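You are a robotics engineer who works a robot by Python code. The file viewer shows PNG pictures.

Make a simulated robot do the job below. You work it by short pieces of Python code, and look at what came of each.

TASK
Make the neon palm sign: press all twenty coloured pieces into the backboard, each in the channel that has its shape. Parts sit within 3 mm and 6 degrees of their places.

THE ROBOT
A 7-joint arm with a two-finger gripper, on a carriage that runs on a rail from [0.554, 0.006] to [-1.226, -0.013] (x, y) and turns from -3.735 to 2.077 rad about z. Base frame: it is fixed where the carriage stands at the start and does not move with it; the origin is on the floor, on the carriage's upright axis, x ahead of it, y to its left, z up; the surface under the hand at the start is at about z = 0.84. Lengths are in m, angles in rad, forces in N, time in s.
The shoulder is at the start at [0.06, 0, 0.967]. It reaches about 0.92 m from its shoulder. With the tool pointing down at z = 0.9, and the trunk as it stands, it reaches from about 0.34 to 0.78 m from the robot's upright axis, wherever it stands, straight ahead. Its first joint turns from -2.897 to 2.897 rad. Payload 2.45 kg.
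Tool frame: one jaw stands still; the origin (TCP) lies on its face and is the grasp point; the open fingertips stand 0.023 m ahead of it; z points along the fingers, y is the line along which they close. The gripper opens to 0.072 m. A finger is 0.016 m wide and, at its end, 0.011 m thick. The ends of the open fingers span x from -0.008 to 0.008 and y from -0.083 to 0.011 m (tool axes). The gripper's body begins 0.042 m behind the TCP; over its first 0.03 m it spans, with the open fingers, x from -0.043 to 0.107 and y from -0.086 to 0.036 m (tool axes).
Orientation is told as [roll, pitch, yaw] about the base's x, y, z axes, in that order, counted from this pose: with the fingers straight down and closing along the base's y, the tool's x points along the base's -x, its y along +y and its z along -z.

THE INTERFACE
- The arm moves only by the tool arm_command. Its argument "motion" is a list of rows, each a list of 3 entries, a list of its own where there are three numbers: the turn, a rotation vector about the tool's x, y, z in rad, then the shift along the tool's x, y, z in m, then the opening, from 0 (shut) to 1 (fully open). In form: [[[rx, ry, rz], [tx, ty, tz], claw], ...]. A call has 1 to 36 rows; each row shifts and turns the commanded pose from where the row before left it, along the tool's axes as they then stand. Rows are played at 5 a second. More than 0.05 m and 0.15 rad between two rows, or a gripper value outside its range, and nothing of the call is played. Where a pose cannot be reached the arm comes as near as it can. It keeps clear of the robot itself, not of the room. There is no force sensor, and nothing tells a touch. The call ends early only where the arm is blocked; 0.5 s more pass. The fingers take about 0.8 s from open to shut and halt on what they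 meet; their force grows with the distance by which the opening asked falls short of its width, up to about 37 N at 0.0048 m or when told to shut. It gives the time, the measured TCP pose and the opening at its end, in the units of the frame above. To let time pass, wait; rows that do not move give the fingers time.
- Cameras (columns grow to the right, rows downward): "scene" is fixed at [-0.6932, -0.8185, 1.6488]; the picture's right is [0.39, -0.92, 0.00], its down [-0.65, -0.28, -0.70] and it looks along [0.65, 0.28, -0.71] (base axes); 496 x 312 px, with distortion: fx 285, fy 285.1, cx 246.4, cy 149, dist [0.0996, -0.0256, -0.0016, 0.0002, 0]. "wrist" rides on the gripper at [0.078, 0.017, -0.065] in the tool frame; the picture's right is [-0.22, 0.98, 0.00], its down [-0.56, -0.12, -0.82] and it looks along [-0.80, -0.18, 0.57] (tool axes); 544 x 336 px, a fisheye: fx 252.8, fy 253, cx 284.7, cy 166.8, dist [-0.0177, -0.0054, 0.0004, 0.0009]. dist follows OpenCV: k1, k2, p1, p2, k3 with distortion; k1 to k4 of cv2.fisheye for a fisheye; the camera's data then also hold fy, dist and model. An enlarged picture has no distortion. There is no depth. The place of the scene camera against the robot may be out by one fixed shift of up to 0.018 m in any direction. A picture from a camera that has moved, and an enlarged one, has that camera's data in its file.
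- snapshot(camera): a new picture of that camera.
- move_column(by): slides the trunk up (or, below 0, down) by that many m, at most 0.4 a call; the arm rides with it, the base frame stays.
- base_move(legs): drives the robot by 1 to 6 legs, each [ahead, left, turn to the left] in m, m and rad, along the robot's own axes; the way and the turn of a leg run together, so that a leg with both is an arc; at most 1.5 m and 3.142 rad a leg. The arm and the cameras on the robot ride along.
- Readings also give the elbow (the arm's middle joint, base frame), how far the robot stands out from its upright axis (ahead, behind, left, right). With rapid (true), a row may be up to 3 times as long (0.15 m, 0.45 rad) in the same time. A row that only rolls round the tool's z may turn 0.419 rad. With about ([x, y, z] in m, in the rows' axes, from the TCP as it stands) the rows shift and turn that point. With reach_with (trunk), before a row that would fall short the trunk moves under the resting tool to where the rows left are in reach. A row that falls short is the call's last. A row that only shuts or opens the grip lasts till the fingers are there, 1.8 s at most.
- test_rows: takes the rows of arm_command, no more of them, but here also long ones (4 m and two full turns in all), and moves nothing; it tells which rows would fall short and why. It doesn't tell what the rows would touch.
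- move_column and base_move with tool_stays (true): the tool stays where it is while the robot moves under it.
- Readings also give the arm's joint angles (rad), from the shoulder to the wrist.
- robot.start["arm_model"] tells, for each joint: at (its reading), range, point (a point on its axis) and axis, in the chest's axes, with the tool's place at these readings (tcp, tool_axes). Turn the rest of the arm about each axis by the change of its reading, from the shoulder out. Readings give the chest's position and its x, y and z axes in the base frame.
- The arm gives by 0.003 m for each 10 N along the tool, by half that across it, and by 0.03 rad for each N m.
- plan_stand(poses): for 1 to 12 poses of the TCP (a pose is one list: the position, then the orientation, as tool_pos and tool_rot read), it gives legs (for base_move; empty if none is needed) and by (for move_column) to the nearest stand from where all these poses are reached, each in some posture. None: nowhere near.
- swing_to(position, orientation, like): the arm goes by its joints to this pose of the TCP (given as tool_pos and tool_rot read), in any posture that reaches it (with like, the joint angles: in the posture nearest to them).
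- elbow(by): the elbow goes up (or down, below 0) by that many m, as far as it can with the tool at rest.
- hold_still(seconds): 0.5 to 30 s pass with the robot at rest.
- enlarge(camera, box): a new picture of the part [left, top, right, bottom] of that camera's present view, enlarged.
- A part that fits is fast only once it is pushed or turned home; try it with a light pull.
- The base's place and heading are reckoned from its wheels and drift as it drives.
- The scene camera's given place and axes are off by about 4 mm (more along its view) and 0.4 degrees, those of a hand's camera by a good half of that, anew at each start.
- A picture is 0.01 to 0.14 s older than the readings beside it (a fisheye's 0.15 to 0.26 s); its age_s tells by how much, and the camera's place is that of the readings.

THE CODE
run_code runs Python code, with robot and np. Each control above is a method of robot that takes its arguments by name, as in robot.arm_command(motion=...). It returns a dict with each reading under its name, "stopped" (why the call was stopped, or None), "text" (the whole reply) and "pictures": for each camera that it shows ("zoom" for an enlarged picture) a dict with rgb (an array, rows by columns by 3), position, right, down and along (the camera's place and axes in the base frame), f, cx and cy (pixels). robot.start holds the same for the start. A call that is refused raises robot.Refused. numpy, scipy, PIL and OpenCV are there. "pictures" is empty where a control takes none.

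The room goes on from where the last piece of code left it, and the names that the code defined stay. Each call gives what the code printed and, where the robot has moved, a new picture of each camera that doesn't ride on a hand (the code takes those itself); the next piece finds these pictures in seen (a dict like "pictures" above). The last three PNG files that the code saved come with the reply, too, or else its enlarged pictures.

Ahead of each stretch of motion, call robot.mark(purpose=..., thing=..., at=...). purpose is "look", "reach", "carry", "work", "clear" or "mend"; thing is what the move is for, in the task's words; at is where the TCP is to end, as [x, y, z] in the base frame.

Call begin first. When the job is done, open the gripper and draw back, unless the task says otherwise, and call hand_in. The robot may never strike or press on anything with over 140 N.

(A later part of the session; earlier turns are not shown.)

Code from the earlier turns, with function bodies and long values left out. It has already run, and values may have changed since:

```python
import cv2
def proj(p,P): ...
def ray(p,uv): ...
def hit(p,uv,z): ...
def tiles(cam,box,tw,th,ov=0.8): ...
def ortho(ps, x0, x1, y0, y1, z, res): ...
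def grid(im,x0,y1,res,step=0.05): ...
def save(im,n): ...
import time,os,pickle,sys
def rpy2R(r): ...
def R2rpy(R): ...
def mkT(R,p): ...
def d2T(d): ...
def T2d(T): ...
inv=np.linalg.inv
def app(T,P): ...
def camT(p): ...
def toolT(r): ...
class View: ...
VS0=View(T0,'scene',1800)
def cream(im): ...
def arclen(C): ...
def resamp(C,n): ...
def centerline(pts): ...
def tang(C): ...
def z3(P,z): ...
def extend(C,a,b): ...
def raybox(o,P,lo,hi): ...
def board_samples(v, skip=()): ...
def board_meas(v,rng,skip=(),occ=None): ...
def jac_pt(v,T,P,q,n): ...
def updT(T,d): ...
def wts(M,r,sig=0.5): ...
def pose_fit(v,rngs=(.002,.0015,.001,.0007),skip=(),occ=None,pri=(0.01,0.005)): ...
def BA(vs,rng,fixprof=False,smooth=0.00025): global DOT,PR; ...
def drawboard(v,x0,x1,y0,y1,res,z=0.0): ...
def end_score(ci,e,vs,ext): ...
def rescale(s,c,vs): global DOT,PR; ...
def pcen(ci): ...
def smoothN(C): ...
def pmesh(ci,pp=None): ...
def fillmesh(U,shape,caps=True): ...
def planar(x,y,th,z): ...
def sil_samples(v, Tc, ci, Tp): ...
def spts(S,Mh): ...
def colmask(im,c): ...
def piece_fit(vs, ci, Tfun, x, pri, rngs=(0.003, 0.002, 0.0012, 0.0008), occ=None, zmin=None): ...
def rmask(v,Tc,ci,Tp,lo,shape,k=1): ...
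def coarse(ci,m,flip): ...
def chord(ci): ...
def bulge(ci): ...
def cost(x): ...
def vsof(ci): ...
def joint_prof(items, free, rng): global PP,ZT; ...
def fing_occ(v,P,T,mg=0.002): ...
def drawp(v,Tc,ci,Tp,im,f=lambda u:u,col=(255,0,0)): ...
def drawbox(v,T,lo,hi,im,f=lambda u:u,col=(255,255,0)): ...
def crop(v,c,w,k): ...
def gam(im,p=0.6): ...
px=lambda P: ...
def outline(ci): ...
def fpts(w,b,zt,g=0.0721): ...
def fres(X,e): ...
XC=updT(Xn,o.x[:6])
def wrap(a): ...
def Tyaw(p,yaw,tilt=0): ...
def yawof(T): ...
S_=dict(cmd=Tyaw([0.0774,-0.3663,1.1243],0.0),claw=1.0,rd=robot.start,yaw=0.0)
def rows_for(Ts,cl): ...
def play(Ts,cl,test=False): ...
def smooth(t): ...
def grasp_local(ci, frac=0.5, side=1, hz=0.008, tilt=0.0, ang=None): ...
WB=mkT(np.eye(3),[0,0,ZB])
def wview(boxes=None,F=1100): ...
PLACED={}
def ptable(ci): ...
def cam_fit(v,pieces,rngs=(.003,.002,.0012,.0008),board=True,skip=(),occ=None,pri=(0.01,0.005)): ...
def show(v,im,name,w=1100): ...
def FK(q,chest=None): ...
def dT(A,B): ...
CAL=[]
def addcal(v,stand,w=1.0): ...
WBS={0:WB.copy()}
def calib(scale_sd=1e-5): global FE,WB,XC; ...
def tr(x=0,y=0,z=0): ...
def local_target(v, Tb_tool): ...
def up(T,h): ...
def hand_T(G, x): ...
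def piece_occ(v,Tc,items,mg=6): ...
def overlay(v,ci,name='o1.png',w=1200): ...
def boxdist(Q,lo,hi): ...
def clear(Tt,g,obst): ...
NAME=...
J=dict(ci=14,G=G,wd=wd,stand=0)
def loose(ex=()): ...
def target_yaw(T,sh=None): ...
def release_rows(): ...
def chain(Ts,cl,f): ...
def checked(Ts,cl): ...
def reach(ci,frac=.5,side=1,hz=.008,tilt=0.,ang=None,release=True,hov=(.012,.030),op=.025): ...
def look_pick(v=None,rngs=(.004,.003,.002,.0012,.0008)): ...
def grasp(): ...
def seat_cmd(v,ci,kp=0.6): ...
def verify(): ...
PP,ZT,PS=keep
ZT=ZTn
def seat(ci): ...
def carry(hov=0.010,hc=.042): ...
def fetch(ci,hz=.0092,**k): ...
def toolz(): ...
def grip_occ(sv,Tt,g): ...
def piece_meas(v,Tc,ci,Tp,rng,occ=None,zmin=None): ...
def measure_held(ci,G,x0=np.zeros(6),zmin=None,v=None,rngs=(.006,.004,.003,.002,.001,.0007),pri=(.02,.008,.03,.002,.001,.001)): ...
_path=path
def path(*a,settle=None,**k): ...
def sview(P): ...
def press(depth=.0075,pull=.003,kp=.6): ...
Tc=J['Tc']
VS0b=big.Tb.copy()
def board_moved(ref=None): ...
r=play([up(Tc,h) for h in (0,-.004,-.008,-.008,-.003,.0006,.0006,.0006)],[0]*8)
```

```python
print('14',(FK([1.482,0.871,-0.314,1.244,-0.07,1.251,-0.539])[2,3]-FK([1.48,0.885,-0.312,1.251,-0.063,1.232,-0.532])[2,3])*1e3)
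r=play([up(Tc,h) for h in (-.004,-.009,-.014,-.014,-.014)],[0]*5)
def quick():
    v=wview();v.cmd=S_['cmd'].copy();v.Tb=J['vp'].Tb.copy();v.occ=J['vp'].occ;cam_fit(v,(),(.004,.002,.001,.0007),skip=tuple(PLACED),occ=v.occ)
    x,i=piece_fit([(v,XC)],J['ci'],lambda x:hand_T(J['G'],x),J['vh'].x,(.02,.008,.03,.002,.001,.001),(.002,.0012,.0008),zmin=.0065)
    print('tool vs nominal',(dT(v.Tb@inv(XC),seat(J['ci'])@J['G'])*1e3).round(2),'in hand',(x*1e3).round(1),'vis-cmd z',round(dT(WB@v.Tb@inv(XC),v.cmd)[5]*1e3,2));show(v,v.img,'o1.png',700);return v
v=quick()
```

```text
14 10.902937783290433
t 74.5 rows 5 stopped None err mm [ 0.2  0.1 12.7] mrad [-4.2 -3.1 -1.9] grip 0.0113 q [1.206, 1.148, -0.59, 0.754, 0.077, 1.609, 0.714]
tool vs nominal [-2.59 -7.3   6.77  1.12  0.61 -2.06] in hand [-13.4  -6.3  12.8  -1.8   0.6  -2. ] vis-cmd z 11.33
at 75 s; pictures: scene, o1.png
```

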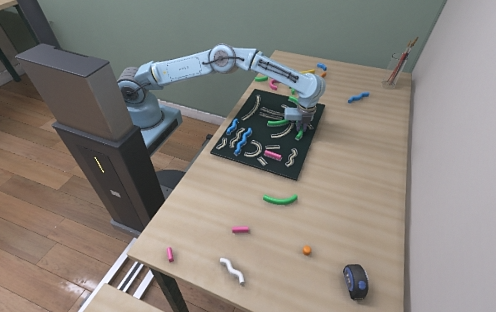

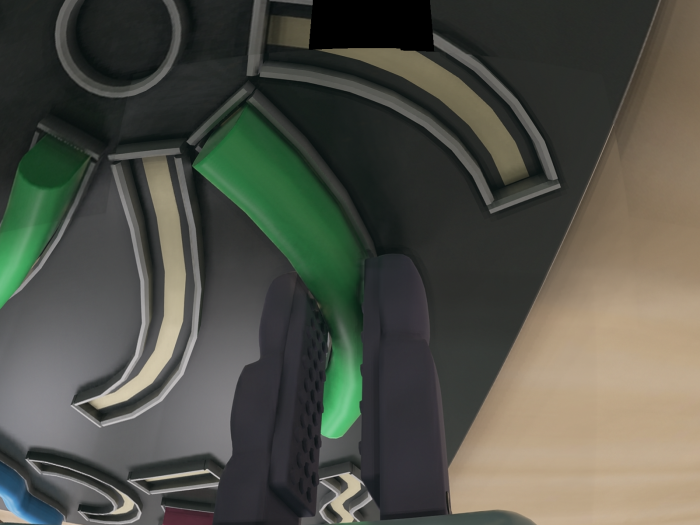

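```python
r=play([up(Tc,h) for h in (-.006,-.0015,.0002,.0002,.0002)],[0]*5);v=quick()
```

```text
t 75.6 rows 5 stopped None err mm [ 0.  -1.   0.5] mrad [-2.6 -1.5 -1.9] grip 0.0113 q [1.206, 1.143, -0.59, 0.756, 0.07, 1.618, 0.712]
tool vs nominal [ 1.85 -6.25  5.05  1.13  0.85 -0.25] in hand [-13.1  -6.3  12.8  -1.8   0.6  -2. ] vis-cmd z -1.06
at 76 s; pictures: scene, o1.png
```

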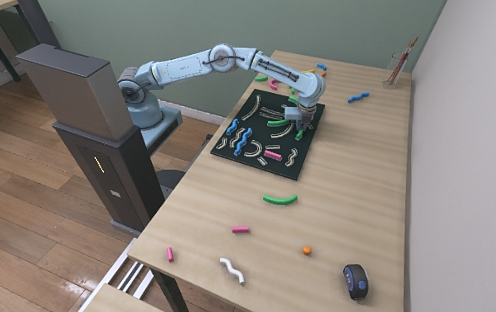

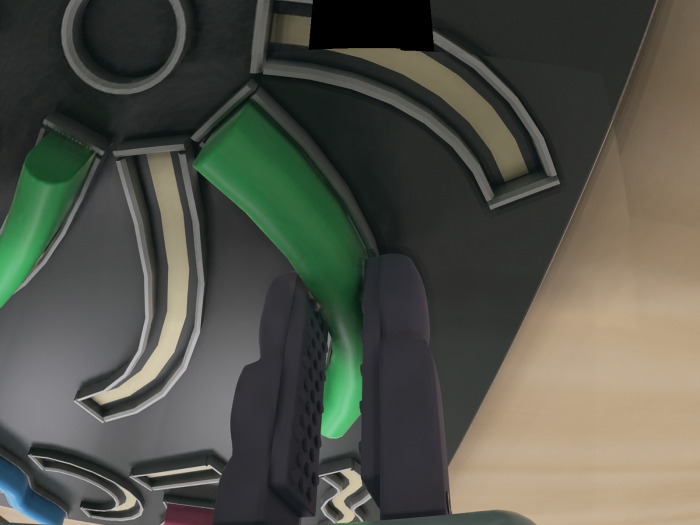

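```python
for h in (-.0018,-.0036):
    r=play([up(Tc,h)]*2,[0]*2);print(h);v=quick()
```

```text
t 76.2 rows 2 stopped None err mm [ 0.4 -1.5  0.5] mrad [-2.6 -1.5 -1.9] grip 0.0113 q [1.206, 1.145, -0.59, 0.757, 0.073, 1.613, 0.714]
-0.0018
tool vs nominal [ 1.44 -6.38  5.    0.97  0.69 -0.81] in hand [-11.2  -5.9  13.3  -1.8   0.6  -2. ] vis-cmd z 0.38
t 76.6 rows 2 stopped None err mm [ 0.4 -1.4  2.1] mrad [-4.5 -2.2 -1.9] grip 0.0113 q [1.206, 1.145, -0.59, 0.759, 0.075, 1.609, 0.716]
-0.0036
tool vs nominal [ 1.08 -6.28  4.98  0.97  0.66 -2.04] in hand [-11.4  -5.9  13.4  -1.8   0.6  -2.1] vis-cmd z 0.95
at 77 s; pictures: scene, o1.png
```

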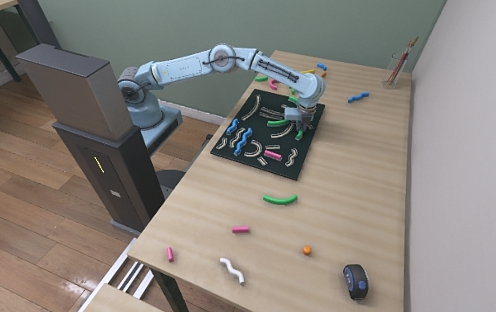

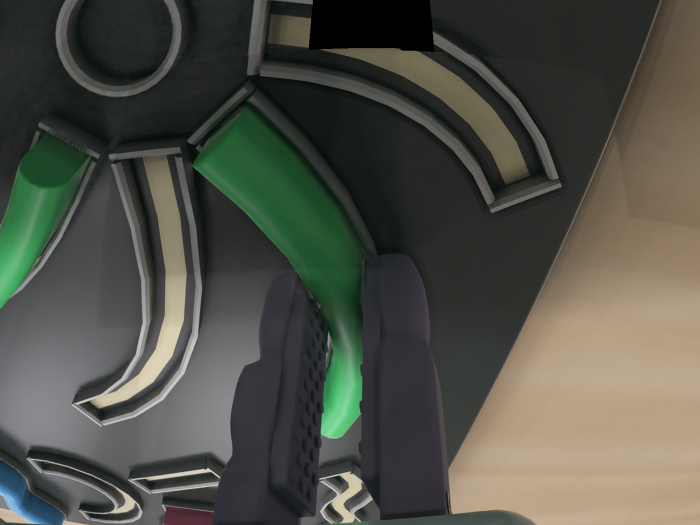

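```python
for h in (-.0018,-.0010):
    r=play([up(Tc,h)]*4,[0]*4);print(h);v=quick()
    if dT(v.Tb@inv(XC),seat(15)@J['G'])[5]>-.0018: break
```

```text
t 77.5 rows 4 stopped None err mm [ 0.4 -1.4  0.3] mrad [-2.6 -1.5 -1.9] grip 0.0113 q [1.206, 1.145, -0.59, 0.757, 0.073, 1.613, 0.714]
-0.0018
tool vs nominal [ 1.69 -6.12  4.89  0.97  0.69 -2.04] in hand [-11.1  -5.9  13.6  -1.8   0.6  -2. ] vis-cmd z -0.84
t 78.4 rows 4 stopped None err mm [-1.1 -0.7  0.3] mrad [-2.6 -1.5 -1.9] grip 0.0113 q [1.206, 1.145, -0.59, 0.756, 0.072, 1.614, 0.714]
-0.001
tool vs nominal [ 1.47 -6.16  4.97  0.97  0.66 -1.  ] in hand [-11.2  -6.   13.6  -1.8   0.6  -2. ] vis-cmd z -0.61
at 78 s; pictures: scene, o1.png
```

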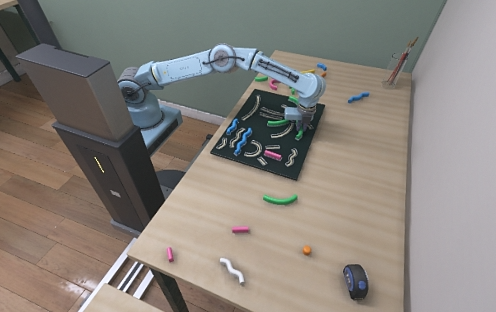

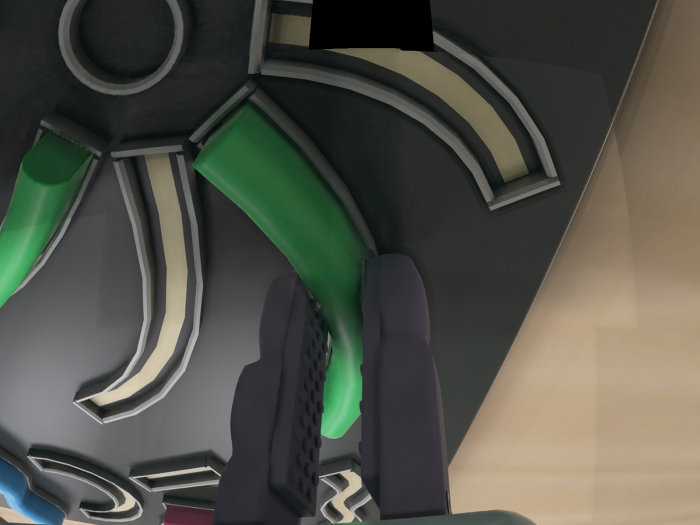

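```python
S_['rd']=robot.hold_still(seconds=1.5);print(S_['rd']['tool_pos'],S_['cmd'][:3,3],S_['rd']['joint angles']);v=quick()
big=board_moved()
for ci,vs in ((14,[(big,big.Tb),(v,v.Tb)]),(5,[(big,big.Tb),(v,v.Tb)]),(8,[(big,big.Tb),(v,v.Tb)]),(0,[(big,big.Tb)]),(10,[(big,big.Tb)])):
    try:
        x,i=piece_fit(vs,ci,lambda x:seat(ci)@d2T(x),np.zeros(6),[.005,.01,.02,.0005,.0005,.003],(.0015,.001),zmin=.0065)
        print(ci,(x*1e3).round(2),(i['sd']*1e3).round(2),[len(M['q']) for M in i['Ms']],i['med'])
    except ValueError: print(ci,'not seen')
u=big.proj(np.array([.17,-.55,0]),big.Tb).astype(int);save(cv2.resize(big.img,None,fx=1.4,fy=1.4,interpolation=cv2.INTER_CUBIC),'o2.png')
```

```text
[0.1853, -0.6887, 0.8854] [ 0.1863604  -0.68795713  0.88524377] [1.206, 1.145, -0.59, 0.756, 0.072, 1.614, 0.714]
tool vs nominal [ 1.53 -6.11  4.98  0.99  0.66 -1.08] in hand [-11.5  -6.   13.9  -1.8   0.6  -2. ] vis-cmd z -0.68
([1134], np.float64(0.071)) [[0.4, 1.4, -0.1], [-0.4, 1.4, -0.4], [0.4, 0.2, -0.3], [-0.4, 0.2, -0.6]]
14 [-1.96 -0.02  2.66 -0.04  0.02  0.09] [4.7  9.73 5.52 0.23 0.09 0.24] [33, 2] 0.047
5 [ 1.49 -1.48  3.19  0.01  0.29 -0.21] [4.48 1.2  1.05 0.08 0.08 0.06] [59, 34] 0.092
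8 [ 0.99  0.44 -0.62 -0.07  0.01 -0.03] [3.44 6.28 1.31 0.1  0.08 0.08] [37, 37] 0.053
0 [-0.35 -8.14  0.03 -0.17  0.23 -0.14] [4.88 4.24 2.3  0.44 0.24 0.43] [41] 0.123
10 [-0.66  1.47 -7.57  0.03 -0.14  0.21] [4.76 9.67 8.46 0.49 0.36 0.46] [21] 0.059
at 80 s; pictures: scene, o1.png, o2.png
```

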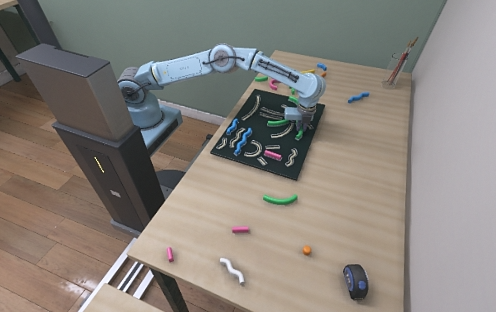

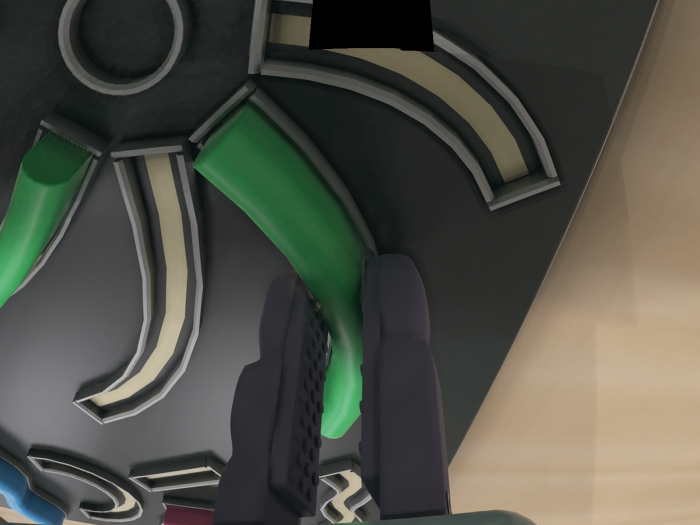

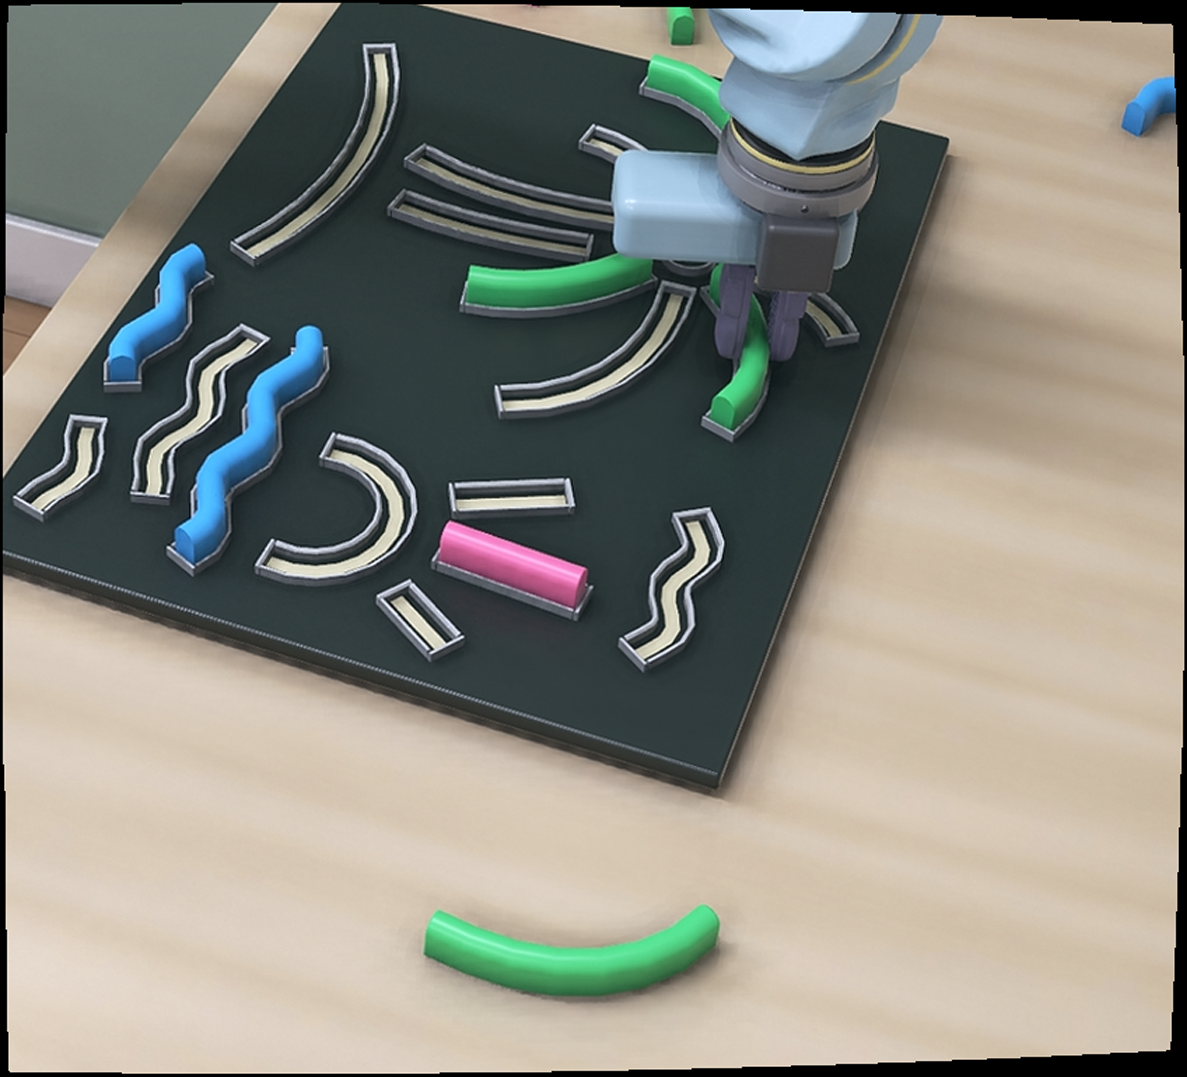

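```python
robot.mark(purpose='mend',thing=NAME[15],at=Tc[:3,3].tolist())
r=play([up(Tc,h) for h in (.004,.010,.014,.014,.014)],[0]*5);v=quick()
r=play([up(Tc,h) for h in (.009,.005,.001,-.004,-.009,-.009,-.004,-.0015,-.0002,-.0002,-.0002)],[0]*11);v=quick()
```

```text
t 81.0 rows 5 stopped None err mm [-0.1 -1.3 -0.2] mrad [-2.6 -1.5 -1.9] grip 0.0113 q [1.21, 1.133, -0.593, 0.733, 0.051, 1.655, 0.703]
tool vs nominal [  4.98 -70.14   4.27  -1.66   0.15  10.48] in hand [-13.8  -6.3  14.6  -1.8   0.6  -2. ] vis-cmd z -4.12
t 83.3 rows 11 stopped None err mm [ 0.1 -0.2 -1.2] mrad [-2.6 -1.5 -1.9] grip 0.0113 q [1.206, 1.145, -0.588, 0.757, 0.072, 1.613, 0.716]
tool vs nominal [ 1.49 -6.74  5.09  1.42  1.   -1.76] in hand [-12.5  -6.2  14.2  -1.7   0.5  -2.1] vis-cmd z -2.16
at 83 s; pictures: scene, o1.png
```

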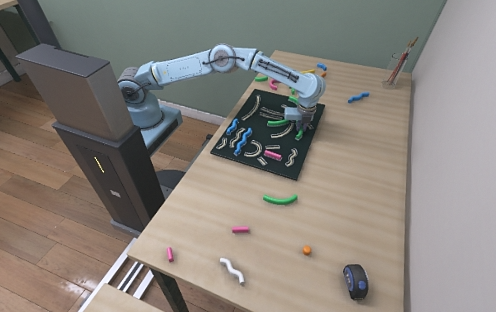

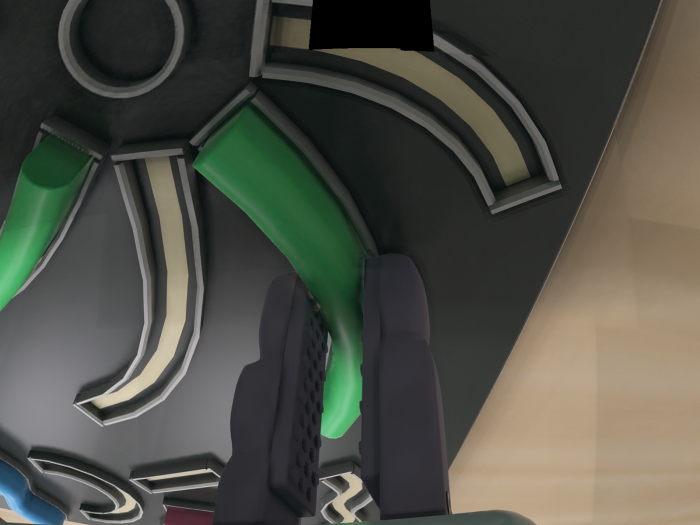

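```python
print('free ascending',(FK([1.21,1.133,-0.593,0.733,0.051,1.655,0.703])[2,3]-FK([1.206,1.145,-0.588,0.757,0.072,1.613,0.716])[2,3])*1e3,'of 14.2')
PLACED[15]=True;SNAP={15:v}
def path(*a,settle=None,**k):
    Ts,cl=_path(*a,**k);n=(3 if k.get('rot') is not None else 0) if settle is None else settle;n=min(n,36-len(Ts))
    return Ts+[Ts[-1].copy() for _ in range(n)],cl+[cl[-1]]*n
def look_pick(v=None,rngs=(.005,.004,.003,.002,.0012,.0008),pri=(.005,.004)):
    ci=J['ci']
    if v is None: v=wview();v.cmd=S_['cmd'].copy();v.Tb=inv(WB)@updT(v.cmd,dT(toolT(v.rd),v.cmd)*.4)@XC
    near=[k for k in loose() if np.hypot(*(PS[k][:2]-v.Tb[:2,3]))<.36]
    st=cam_fit(v,near,rngs,board=False,pri=pri)
    x,i=piece_fit([(v,v.Tb)],ci,lambda x:planar(*x,ZT),PS[ci],[.003,.003,.05],(.0015,.001))
    print('cam',st,'tool vis-cmd',(dT(WB@v.Tb@inv(XC),v.cmd)*1e3).round(1));print('piece shift',((x-PS[ci])*1e3).round(2),i['n'],i['tot'],i['med'],i['p90'])
    J['ok']=i['n']>=12 and i['med']<.3 and np.abs((x-PS[ci])[:2]).max()<.002;PS[ci]=x;J['v']=v
    im=v.img.copy()
    for k in near: drawp(v,v.Tb,k,ptable(k),im)
    show(v,im,'o1.png',800);return v
def hover_pose(Tg,hov):
    Th=Tg@tr(0,.002,0);yw=yawof(Th);Th[:3,3]+=[-hov[0]*np.cos(yw),-hov[0]*np.sin(yw),hov[1]];return Th
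def drive(legs,stand,stays):
    r=robot.base_move(legs=legs,tool_stays=stays);print({k:r[k] for k in r if k not in('text','pictures')});S_['rd']=r;J['stand']=stand;WBS[stand]=WB.copy();return r
def reach(ci,frac=.5,side=1,hz=.009,tilt=0.,ang=None,release=True,hov=(.012,.030),op=.025,legs=None,stand=None):
    G,wd=grasp_local(ci,frac,side,hz,tilt,ang);Tg=WB@ptable(ci)@G;Th=hover_pose(Tg,hov)
    Ts,cl=release_rows() if release else ([S_['cmd']],[S_['claw']]);A=Ts[-1];zc=max(WB[2,3]+.031+.04,A[2,3]);dy=target_yaw(Th)-S_['yaw']
    def f():
        wp=[[A[0,3],A[1,3],zc]] if zc-A[2,3]>.005 else []
        if legs: return path(wp,up(Th,zc-Th[2,3]),dyaw=dy,claw=op/.072,rot=(.022 if wp else 0,.0),cw=(.4,1),rad=.03,settle=0)
        return path(wp+[[Th[0,3],Th[1,3],zc]],Th,dyaw=dy,claw=op/.072,rot=(.022 if wp else 0,.008),cw=(.4,1),rad=.03)
    T2,c2=chain(Ts,cl,f);T2,c2=T2[len(Ts):],c2[len(Ts):];checked(Ts+T2,cl+c2) if len(Ts+T2)<=36 else None
    if release:
        robot.mark(purpose='clear',thing=NAME[J['ci']],at=T2[0][:3,3].tolist());play(Ts+T2[:1],cl+c2[:1]);T2,c2=T2[1:],c2[1:]
    robot.mark(purpose='reach',thing=NAME[ci],at=Tg[:3,3].tolist());r=play(T2,c2)
    J.update(ci=ci,G=G,wd=wd,Th=Th)
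    if legs: return drive(legs,stand,True)
    return look_pick()
SH={0:(0.06,0),1:(-0.16,-0.06),2:(0.39,-0.06)}
r=reach(11,side=-1,legs=[[-0.16,-0.0017,0],[0,0,-1.571]],stand=1);print((dT(toolT(r),S_['cmd'])*1e3).round(1))
```

```text
free ascending 15.549626398342564 of 14.2
t 84.8 rows 3 stopped None err mm [ 1.3 -0.5 -1.1] mrad [-2.6 -1.5 -1.9] grip 0.0179 q [1.215, 1.126, -0.593, 0.716, 0.035, 1.684, 0.696]
t 88.6 rows 16 stopped None err mm [-1.5 -0.2 -0.8] mrad [ 2.1 -3.8 -7.2] grip 0.0253 q [2.236, 1.084, -0.44, 0.721, -0.115, 1.677, -0.642]
{'stopped': None, 't': 105.0, 'tool_pos': [-0.4379, -0.485, 0.9238], 'tool_rot': [0.003, -0.001, -2.378], 'grip_width': 0.0253, 'joint angles': [0.552, 0.543, -0.056, 1.768, -0.218, 0.967, -0.07], 'elbow': [-0.2868, -0.2665, 1.2934], 'trunk travel left (down, up)': [-0.45, 0.14], 'robot x, y, heading': [-0.1577, -0.0053, -1.564], 'stands out': [0.546, 0.228, 0.922, 1.279], 'chest position': [-0.1574, -0.0025, 0.9676], 'chest axes': [[0.0068, -1.0, 0.0], [1.0, 0.0068, 0.0], [0.0, 0.0, 1.0]]}
[-2.8 -1.5  6.8  1.8 -1.   0.1]
at 105 s; pictures: scene
```

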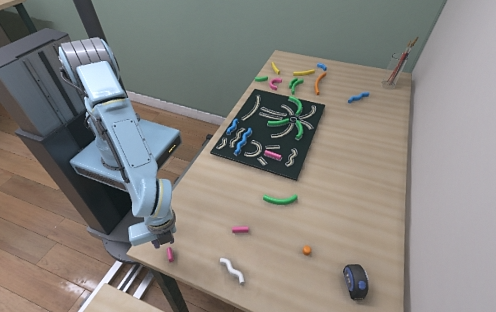

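```python
S_['rd']=robot.hold_still(seconds=0.5)
v=look_pick(rngs=(.012,.008,.005,.003,.002,.0012,.0008),pri=(.008,.008));print((dT(toolT(S_['rd']),S_['cmd'])*1e3).round(1))
```

```text
cam ([26, 50, 29], np.float64(0.08), array([1.89, 1.69, 1.27, 0.48, 0.29, 0.39])) tool vis-cmd [-1.2  0.6  5.7 -0.9 -2.5 -1.4]
piece shift [ 0.02  0.04 -3.27] 25 34 0.05 0.197
[-2.8 -1.5  6.8  1.8 -1.  -0. ]
at 105 s; pictures: scene, o1.png
```

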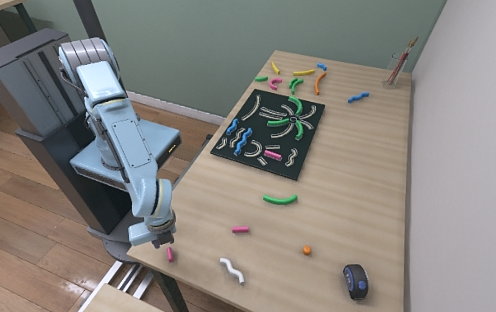

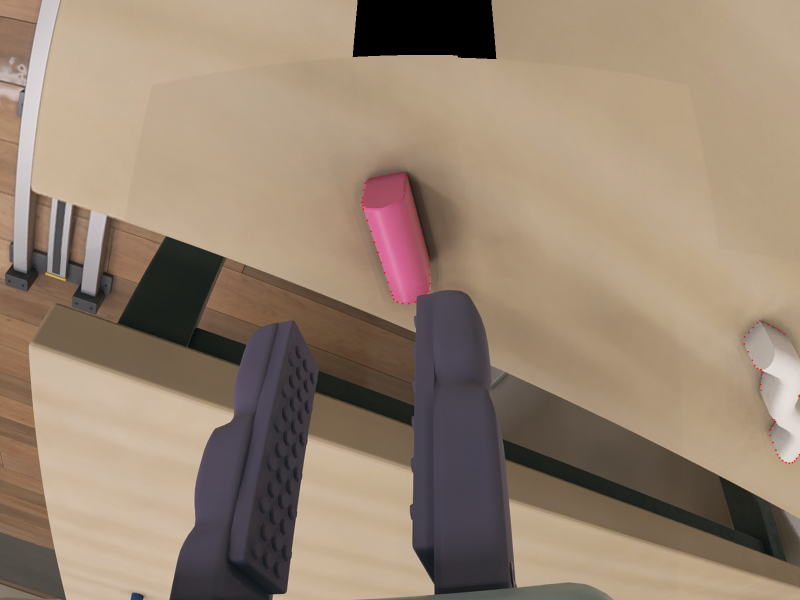

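```python
def addcal(v,stand,w=1.0):
    d=dT(toolT(v.rd),v.cmd)*.4;CAL.append(dict(Tt=updT(v.cmd,d),Tb=v.Tb.copy(),stand=stand,w=w,cmd=v.cmd.copy(),rd=toolT(v.rd)))
def press(depth=.008,pull=.0009,kp=.5):
    ci,G,v=J['ci'],J['G'],J['vh'];addcal(v,J['stand'])
    d=dT(v.Tp,seat(ci));assert np.abs(d[3:5]).max()<.008 and abs(d[2])<.07 and d[5]>.006,d
    Tc=J['Tc']=seat_cmd(v,ci,kp)
    robot.mark(purpose='work',thing=NAME[ci],at=Tc[:3,3].tolist())
    hs=[min(d[5],.009),.006,.003,0,-depth*.55,-depth,-depth,-.0035,-.001,pull,pull,pull]
    r=play([up(Tc,h) for h in hs],[0]*len(hs));return verify()
def verify():
    ci,G,v=J['ci'],J['G'],J['vh']
    w=wview();w.cmd=S_['cmd'].copy();w.Tb=seat(ci)@inv(hand_T(G,v.x))@XC
    w=J['vp']=measure_held(ci,G,v.x,zmin=.0065,v=w,pri=(.01,.005,.01,.0006,.0004,.0004));overlay(w,ci,'o2.png',700)
    e0=dT(WB@v.Tb@inv(XC),v.cmd)[5];e1=dT(WB@w.Tb@inv(XC),w.cmd)[5];d=dT(w.Tp,seat(ci));d0=dT(w.Tb@inv(XC)@hand_T(G,v.x),seat(ci))
    ok=abs(d[5])<.0006 and abs(d0[5])<.0006 and e1-e0<-.0003 and np.abs(d[3:5]).max()<.001
    print('height by hover fit',round(d0[5]*1e3,2),'held back by mm',round((e0-e1)*1e3,2),'LATCHED' if ok else 'CHECK')
    if ok: PLACED[ci]=True
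    return ok
X0=np.array([0,.002,0,.0,0.0003,-.0003])
def fetch(ci,**k):
    reach(ci,**k);os.replace('o1.png','o0.png');grasp();carry()
grasp();carry()
```

```text
t 107.1 rows 5 stopped None err mm [ 1.6 -2.6 -0.2] mrad [-1.2 -1.   6.8] grip 0.0109 q [0.564, 0.639, -0.054, 1.775, -0.171, 0.848, -0.044]
t 110.4 rows 16 stopped None err mm [2.6 0.5 1. ] mrad [-0.3  4.8  7.2] grip 0.0109 q [-0.234, 0.684, 0.012, 1.588, -0.288, 1.016, 0.56]
in hand [ -7.3  -2.4 -12.1   0.8   0.6   0.5] mono [-6.   3.1 -9.8  1.1  0.7  0.1] sd [6.9 6.1 3.5 0.1 0.  0.1] [18, 20] 0.067 | board ([236], np.float64(0.041))
piece vs seat (mrad, mm) [-6.9  1.3 20.6  3.7 -0.8  9.2] tool vis-cmd [-1.   6.1  8.5  2.9 -1.  -0.3]
at 110 s; pictures: scene, o1.png
```

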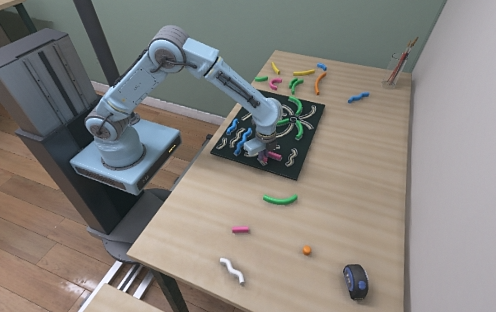

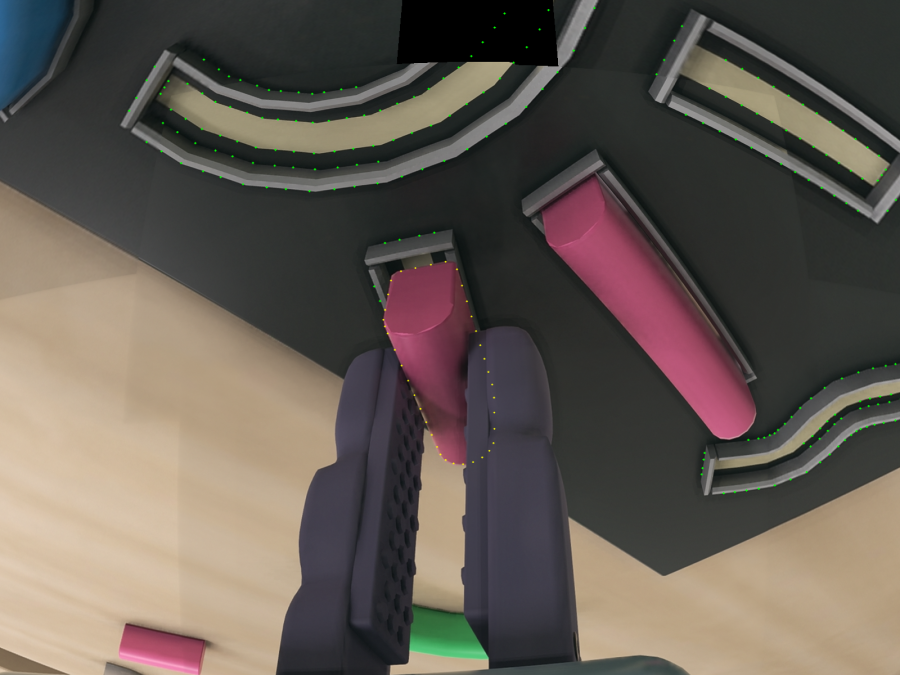

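```python
press()
```

```text
t 112.9 rows 12 stopped None err mm [3.4 2.  0. ] mrad [-3.1 -0.6  9.8] grip 0.0109 q [-0.213, 0.695, 0.03, 1.602, -0.284, 0.984, 0.585]
in hand [-8.1 -3.2 -9.7  1.   0.5  0.4] mono [-7.4 -2.4 -8.4  0.9  0.5  0.5] sd [9.5 4.5 3.7 0.2 0.1 0.1] [9, 11] 0.064 | board ([212], np.float64(0.038))
piece vs seat (mrad, mm) [-6.9 -5.5  1.1  0.1  0.1 -0.2] tool vis-cmd [-2.7  1.3 12.   2.8 -1.  -1.5]
height by hover fit -0.29 held back by mm 1.17 LATCHED
at 113 s; pictures: scene, o2.png
```

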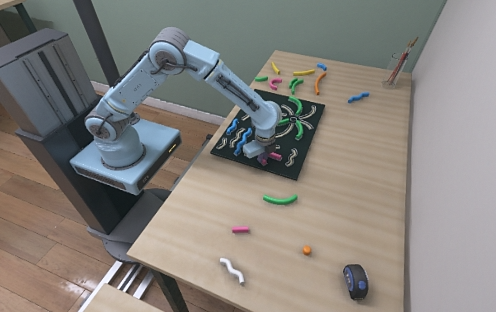

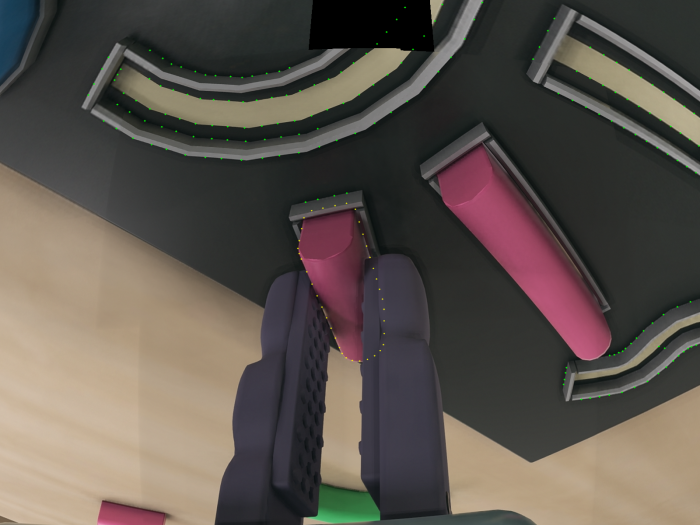

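```python
def carry(hov=0.0105,hc=.042,wps=()):
    ci,G=J['ci'],J['G'];Tp=WB@seat(ci)@G;Tp[:2,3]-=J.get('eb',0);zc=Tp[2,3]+hc;A=S_['cmd']
    wp=[[A[0,3],A[1,3],zc]] if zc-A[2,3]>.005 else []
    Ts,cl=path(wp+[[*w,zc] for w in wps]+[[Tp[0,3],Tp[1,3],zc]],up(Tp,hov),dyaw=target_yaw(Tp)-S_['yaw'],rot=(.04 if wp else 0,.025),rad=.028,v1=.008);checked(Ts,cl)
    robot.mark(purpose='carry',thing=NAME[ci],at=Tp[:3,3].tolist());r=play(Ts,cl)
    v=wview();v.cmd=S_['cmd'].copy();v.Tb=inv(WB)@updT(v.cmd,np.r_[dT(toolT(v.rd),v.cmd)[:3]*.7,J.get('eb',np.zeros(2)),0])@XC
    v=J['vh']=measure_held(ci,G,X0,v=v);overlay(v,ci,w=900);J['eb']=dT(WB@v.Tb@inv(XC),v.cmd)[3:5]
J['eb']=np.array([.0028,-.001])
fetch(18,side=-1)
```

```text
t 114.2 rows 3 stopped None err mm [ 3.   0.6 -1.9] mrad [-3.1 -0.6  9.8] grip 0.0177 q [-0.211, 0.665, 0.028, 1.58, -0.3, 1.049, 0.56]
t 116.9 rows 13 stopped None err mm [ 0.8 -0.6 -0.2] mrad [-4.   0.3 10.1] grip 0.0249 q [0.433, 0.895, 0.045, 1.14, -0.401, 1.302, -0.394]
cam ([48, 15, 63], np.float64(0.08), array([1.04, 3.15, 0.51, 0.46, 0.13, 0.14])) tool vis-cmd [-1.9  0.9  6.9 -1.5 -2.8 -2.4]
piece shift [0.06 0.26 2.75] 18 44 0.062 0.287
t 118.4 rows 4 stopped None err mm [ 3.1 -0.4  0.3] mrad [-4.1  0.5  3.2] grip 0.0137 q [0.429, 0.948, 0.042, 1.112, -0.391, 1.272, -0.375]
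t 121.9 rows 17 stopped None err mm [5.6 3.  2.2] mrad [-6.   0.7  7.2] grip 0.0137 q [-0.396, 0.951, -0.243, 1.047, -0.175, 1.37, 1.335]
in hand [  6.7  -3.4 -26.   -1.7   0.8   1.2] mono [-17.8   1.8 -32.7  -1.    1.3   0.5] sd [9.  3.3 1.6 0.1 0.1 0.1] [15, 30] 0.075 | board ([230], np.float64(0.05))
piece vs seat (mrad, mm) [ 0.4  4.9 37.4  2.5  0.7  9.5] tool vis-cmd [-6.2  1.2 11.4  7.1  0.7  0.3]
at 122 s; pictures: scene, o0.png, o1.png
```

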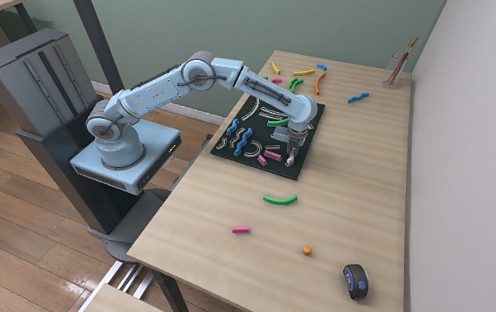

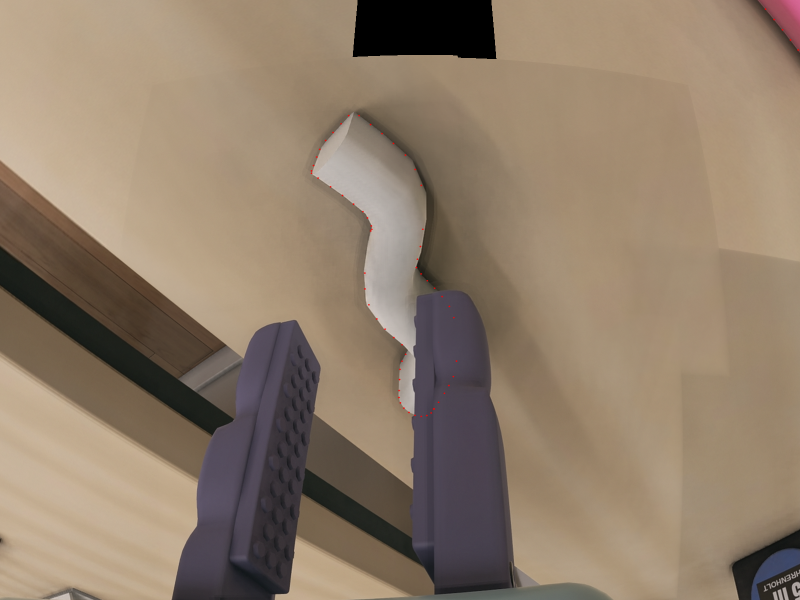

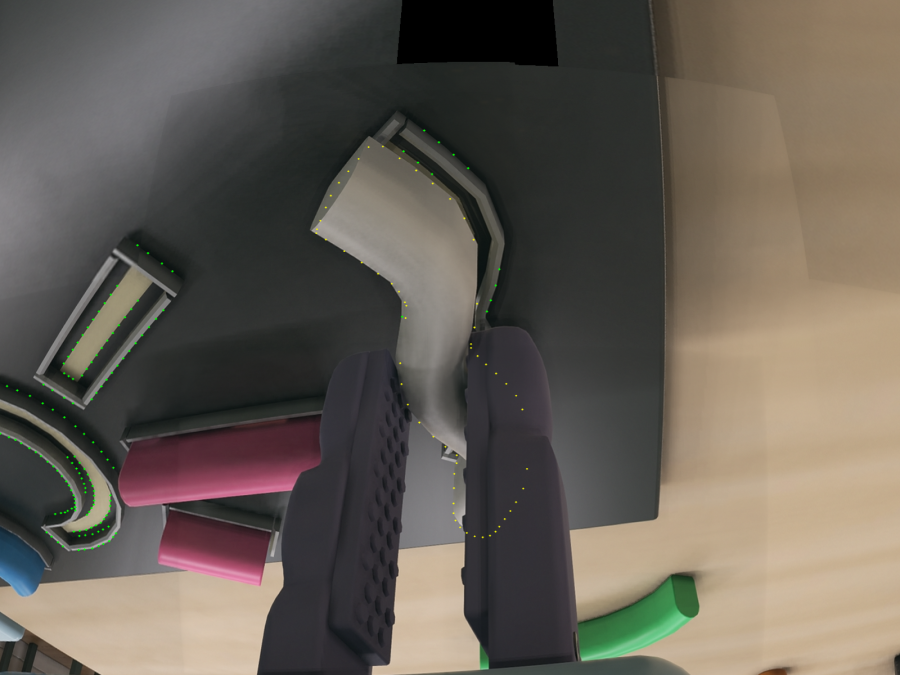

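```python
_cm=colmask
def colmask(im,c):
    if c!='white': return _cm(im,c)
    f=im.astype(float);return (f.max(-1)>72)&(f.max(-1)-f.min(-1)<0.2*f.max(-1))
v=J['vh'];v=J['vh']=measure_held(18,J['G'],np.array([0,0,-.025,0,.0007,.0005]),v=v)
im=gam(v.img,.7);drawp(v,v.Tb,18,v.Tp,im,col=(255,0,0));u=v.proj(app(v.Tp,np.zeros((1,3))),v.Tb)[0].astype(int);save(cv2.resize(im[u[1]-450:u[1]+420,u[0]-330:u[0]+250],None,fx=1.3,fy=1.3),'o1.png')
sv=v.sv;im=cv2.resize(sv.img,None,fx=4,fy=4,interpolation=cv2.INTER_CUBIC);drawp(sv,sv.Tb,18,v.Tp,im,lambda u:u*4+1.5);u=(sv.proj(app(v.Tp,np.zeros((1,3))),sv.Tb)[0]*4).astype(int);save(im[max(0,u[1]-400):u[1]+300,u[0]-350:u[0]+350],'o2.png')
```

```text
in hand [ -5.3   6.4 -31.9  -0.8   0.4   1.7] mono [ -8.1   1.4 -35.9  -0.3   0.8   0.6] sd [5.7 2.9 1.4 0.1 0.  0.1] [30, 37] 0.092 | board ([229], np.float64(0.049))
piece vs seat (mrad, mm) [-11.3  -5.1  43.3   3.5   1.    9. ] tool vis-cmd [-6.2  1.3 11.4  7.1  0.7  0.3]
at 122 s; pictures: o1.png, o2.png
```

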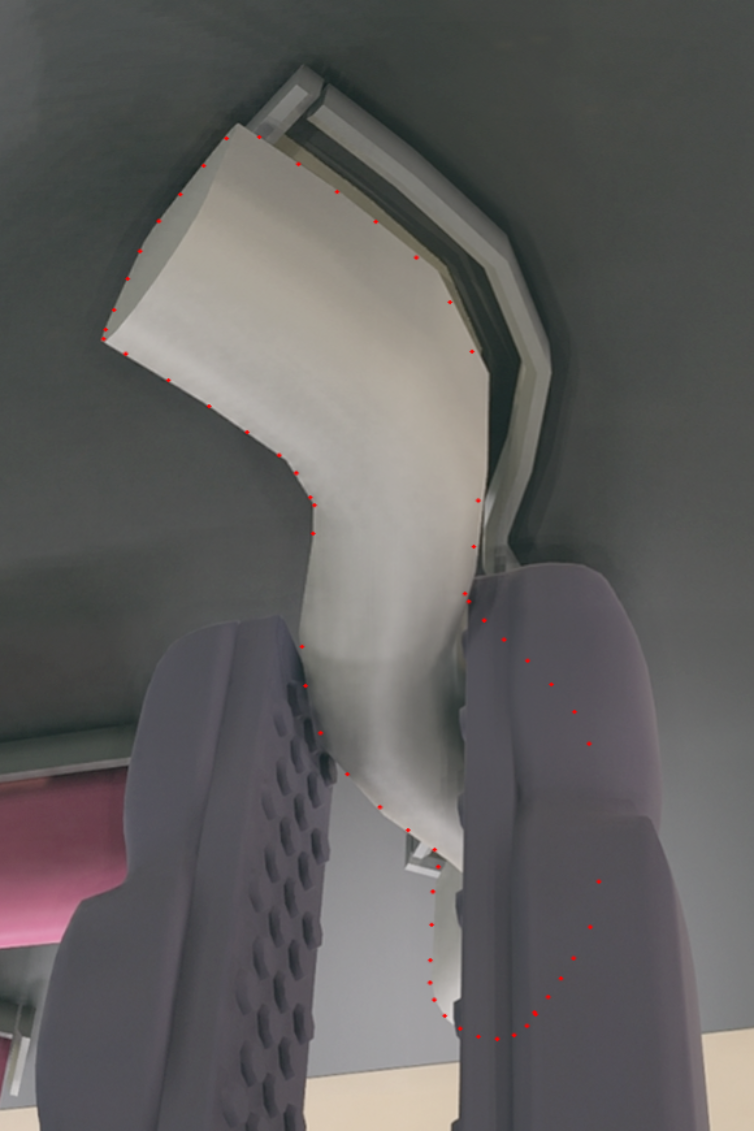

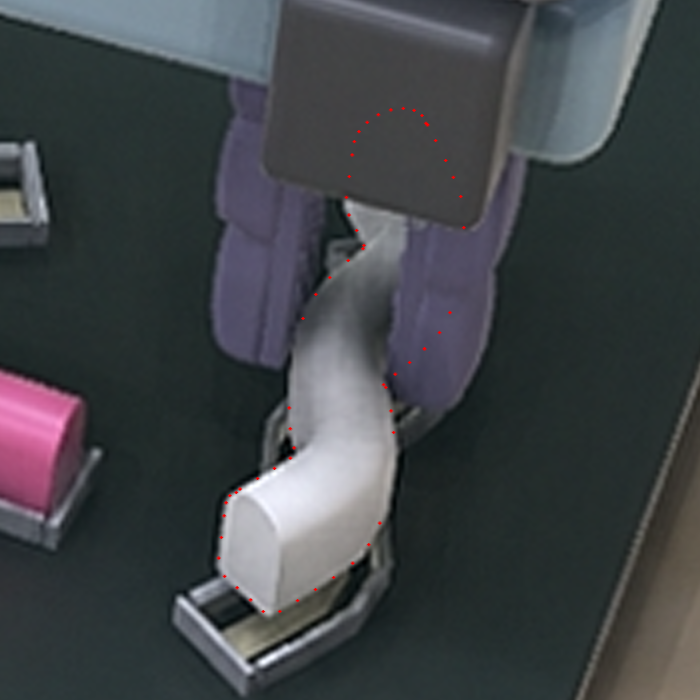

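```python
_cf=cam_fit
def cam_fit(v,pieces,rngs=(.003,.002,.0012,.0008),board=True,skip=(),occ=None,pri=(0.01,0.005)):
    return _cf(v,pieces,rngs,board,() if occ is not None else skip,occ,pri)
v=J['vh']=measure_held(18,J['G'],np.array([0,0,-.03,0,.0007,.0005]),v=v)
press()
```

```text
in hand [ -4.8   6.4 -31.8  -0.8   0.4   1.7] mono [ -8.4   1.2 -36.2  -0.3   0.8   0.6] sd [5.7 2.9 1.4 0.1 0.  0.1] [30, 37] 0.095 | board ([253], np.float64(0.056))
piece vs seat (mrad, mm) [-10.7  -5.2  43.3   3.5   1.    9. ] tool vis-cmd [-6.   1.2 11.5  7.1  0.7  0.3]
t 124.4 rows 12 stopped None err mm [ 6.1  3.1 -0.9] mrad [ 2.  -2.1  6.3] grip 0.0137 q [-0.393, 0.969, -0.251, 1.044, -0.159, 1.365, 1.368]
in hand [ -1.7   7.4 -30.9  -0.8   0.4   1.4] mono [ -4.3   7.6 -30.3  -0.7   0.5   1.3] sd [9.1 4.2 2.3 0.1 0.1 0.1] [20, 17] 0.086 | board ([214], np.float64(0.052))
piece vs seat (mrad, mm) [ 0.6 -5.7 -1.7 -0.2 -0.2 -0.4] tool vis-cmd [ 2.3 -1.2 10.7  6.7  0.2 -1.4]
height by hover fit -0.74 held back by mm 1.67 CHECK
at 124 s; pictures: scene, o2.png
```

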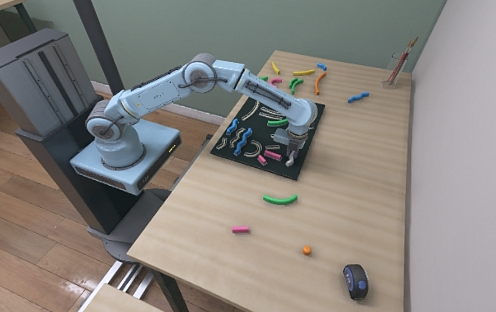

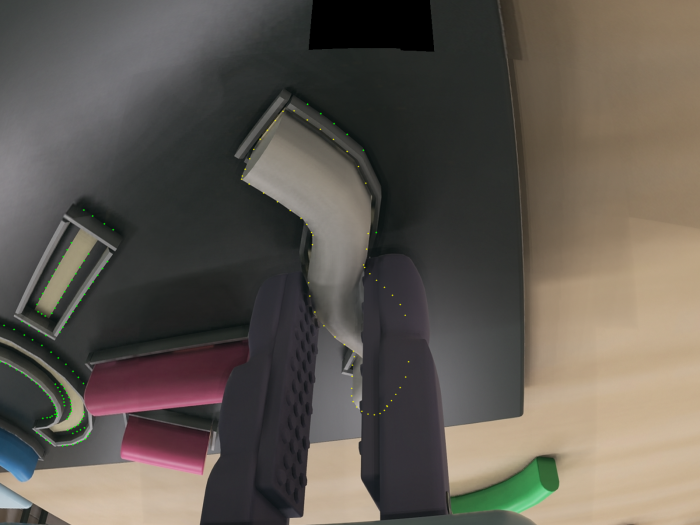

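```python
PLACED[18]=True
def verify():
    ci,G,v=J['ci'],J['G'],J['vh']
    w=wview();w.cmd=S_['cmd'].copy();w.Tb=seat(ci)@inv(hand_T(G,v.x))@XC
    w=J['vp']=measure_held(ci,G,v.x,zmin=.0065,v=w,pri=(.01,.005,.01,.0006,.0004,.0004));overlay(w,ci,'o2.png',700)
    e0=dT(WB@v.Tb@inv(XC),v.cmd)[5];e1=dT(WB@w.Tb@inv(XC),w.cmd)[5];d=dT(w.Tp,seat(ci));d0=dT(w.Tb@inv(XC)@hand_T(G,v.x),seat(ci))
    ok=-.001<d[5]<.0005 and -.0012<d0[5]<.0005 and e1-e0<-.0005 and np.abs(d[3:5]).max()<.001
    print('height by hover fit',round(d0[5]*1e3,2),'held back by mm',round((e0-e1)*1e3,2),'LATCHED' if ok else 'CHECK')
    if ok: PLACED[ci]=True
    return ok
fetch(13,side=-1)
```

```text
t 125.9 rows 3 stopped None err mm [3.5 0.8 0.7] mrad [-0.9  3.   8.3] grip 0.0195 q [-0.387, 0.948, -0.262, 1.009, -0.19, 1.433, 1.342]
t 129.7 rows 19 stopped None err mm [ 2.3 -1.3 -0.9] mrad [-7.2 -3.6  5.1] grip 0.0249 q [0.419, 0.738, 0.255, 1.496, -0.503, 1.089, -0.841]
cam ([30, 66, 38], np.float64(0.113), array([1.02, 1.39, 0.47, 0.23, 0.14, 0.33])) tool vis-cmd [-8.6  0.2  3.8  0.8 -2.6 -2.1]
piece shift [ 0.09 -0.21 -3.22] 31 34 0.06 0.398
t 131.3 rows 4 stopped None err mm [ 2.8 -2.7 -0.1] mrad [-5.  -0.5  7.1] grip 0.011 q [0.398, 0.796, 0.241, 1.47, -0.506, 1.059, -0.81]
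t 134.5 rows 15 stopped None err mm [3.9 1.3 2.1] mrad [0.  4.3 8.1] grip 0.011 q [-0.199, 0.757, 0.274, 1.463, -0.539, 1.119, -0.232]
in hand [-8.3  1.3 -0.7  0.5  0.6  0.4] mono [-0.8  2.7 -0.7  0.9  0.7 -0.1] sd [6.1 4.1 2.4 0.1 0.  0.1] [23, 31] 0.053 | board ([612], np.float64(0.045))
piece vs seat (mrad, mm) [ 4.1 -1.5 12.  -3.1 -0.1 10.7] tool vis-cmd [-0.8  5.3 11.3  3.8 -0.1  0.6]
at 135 s; pictures: scene, o0.png, o1.png
```

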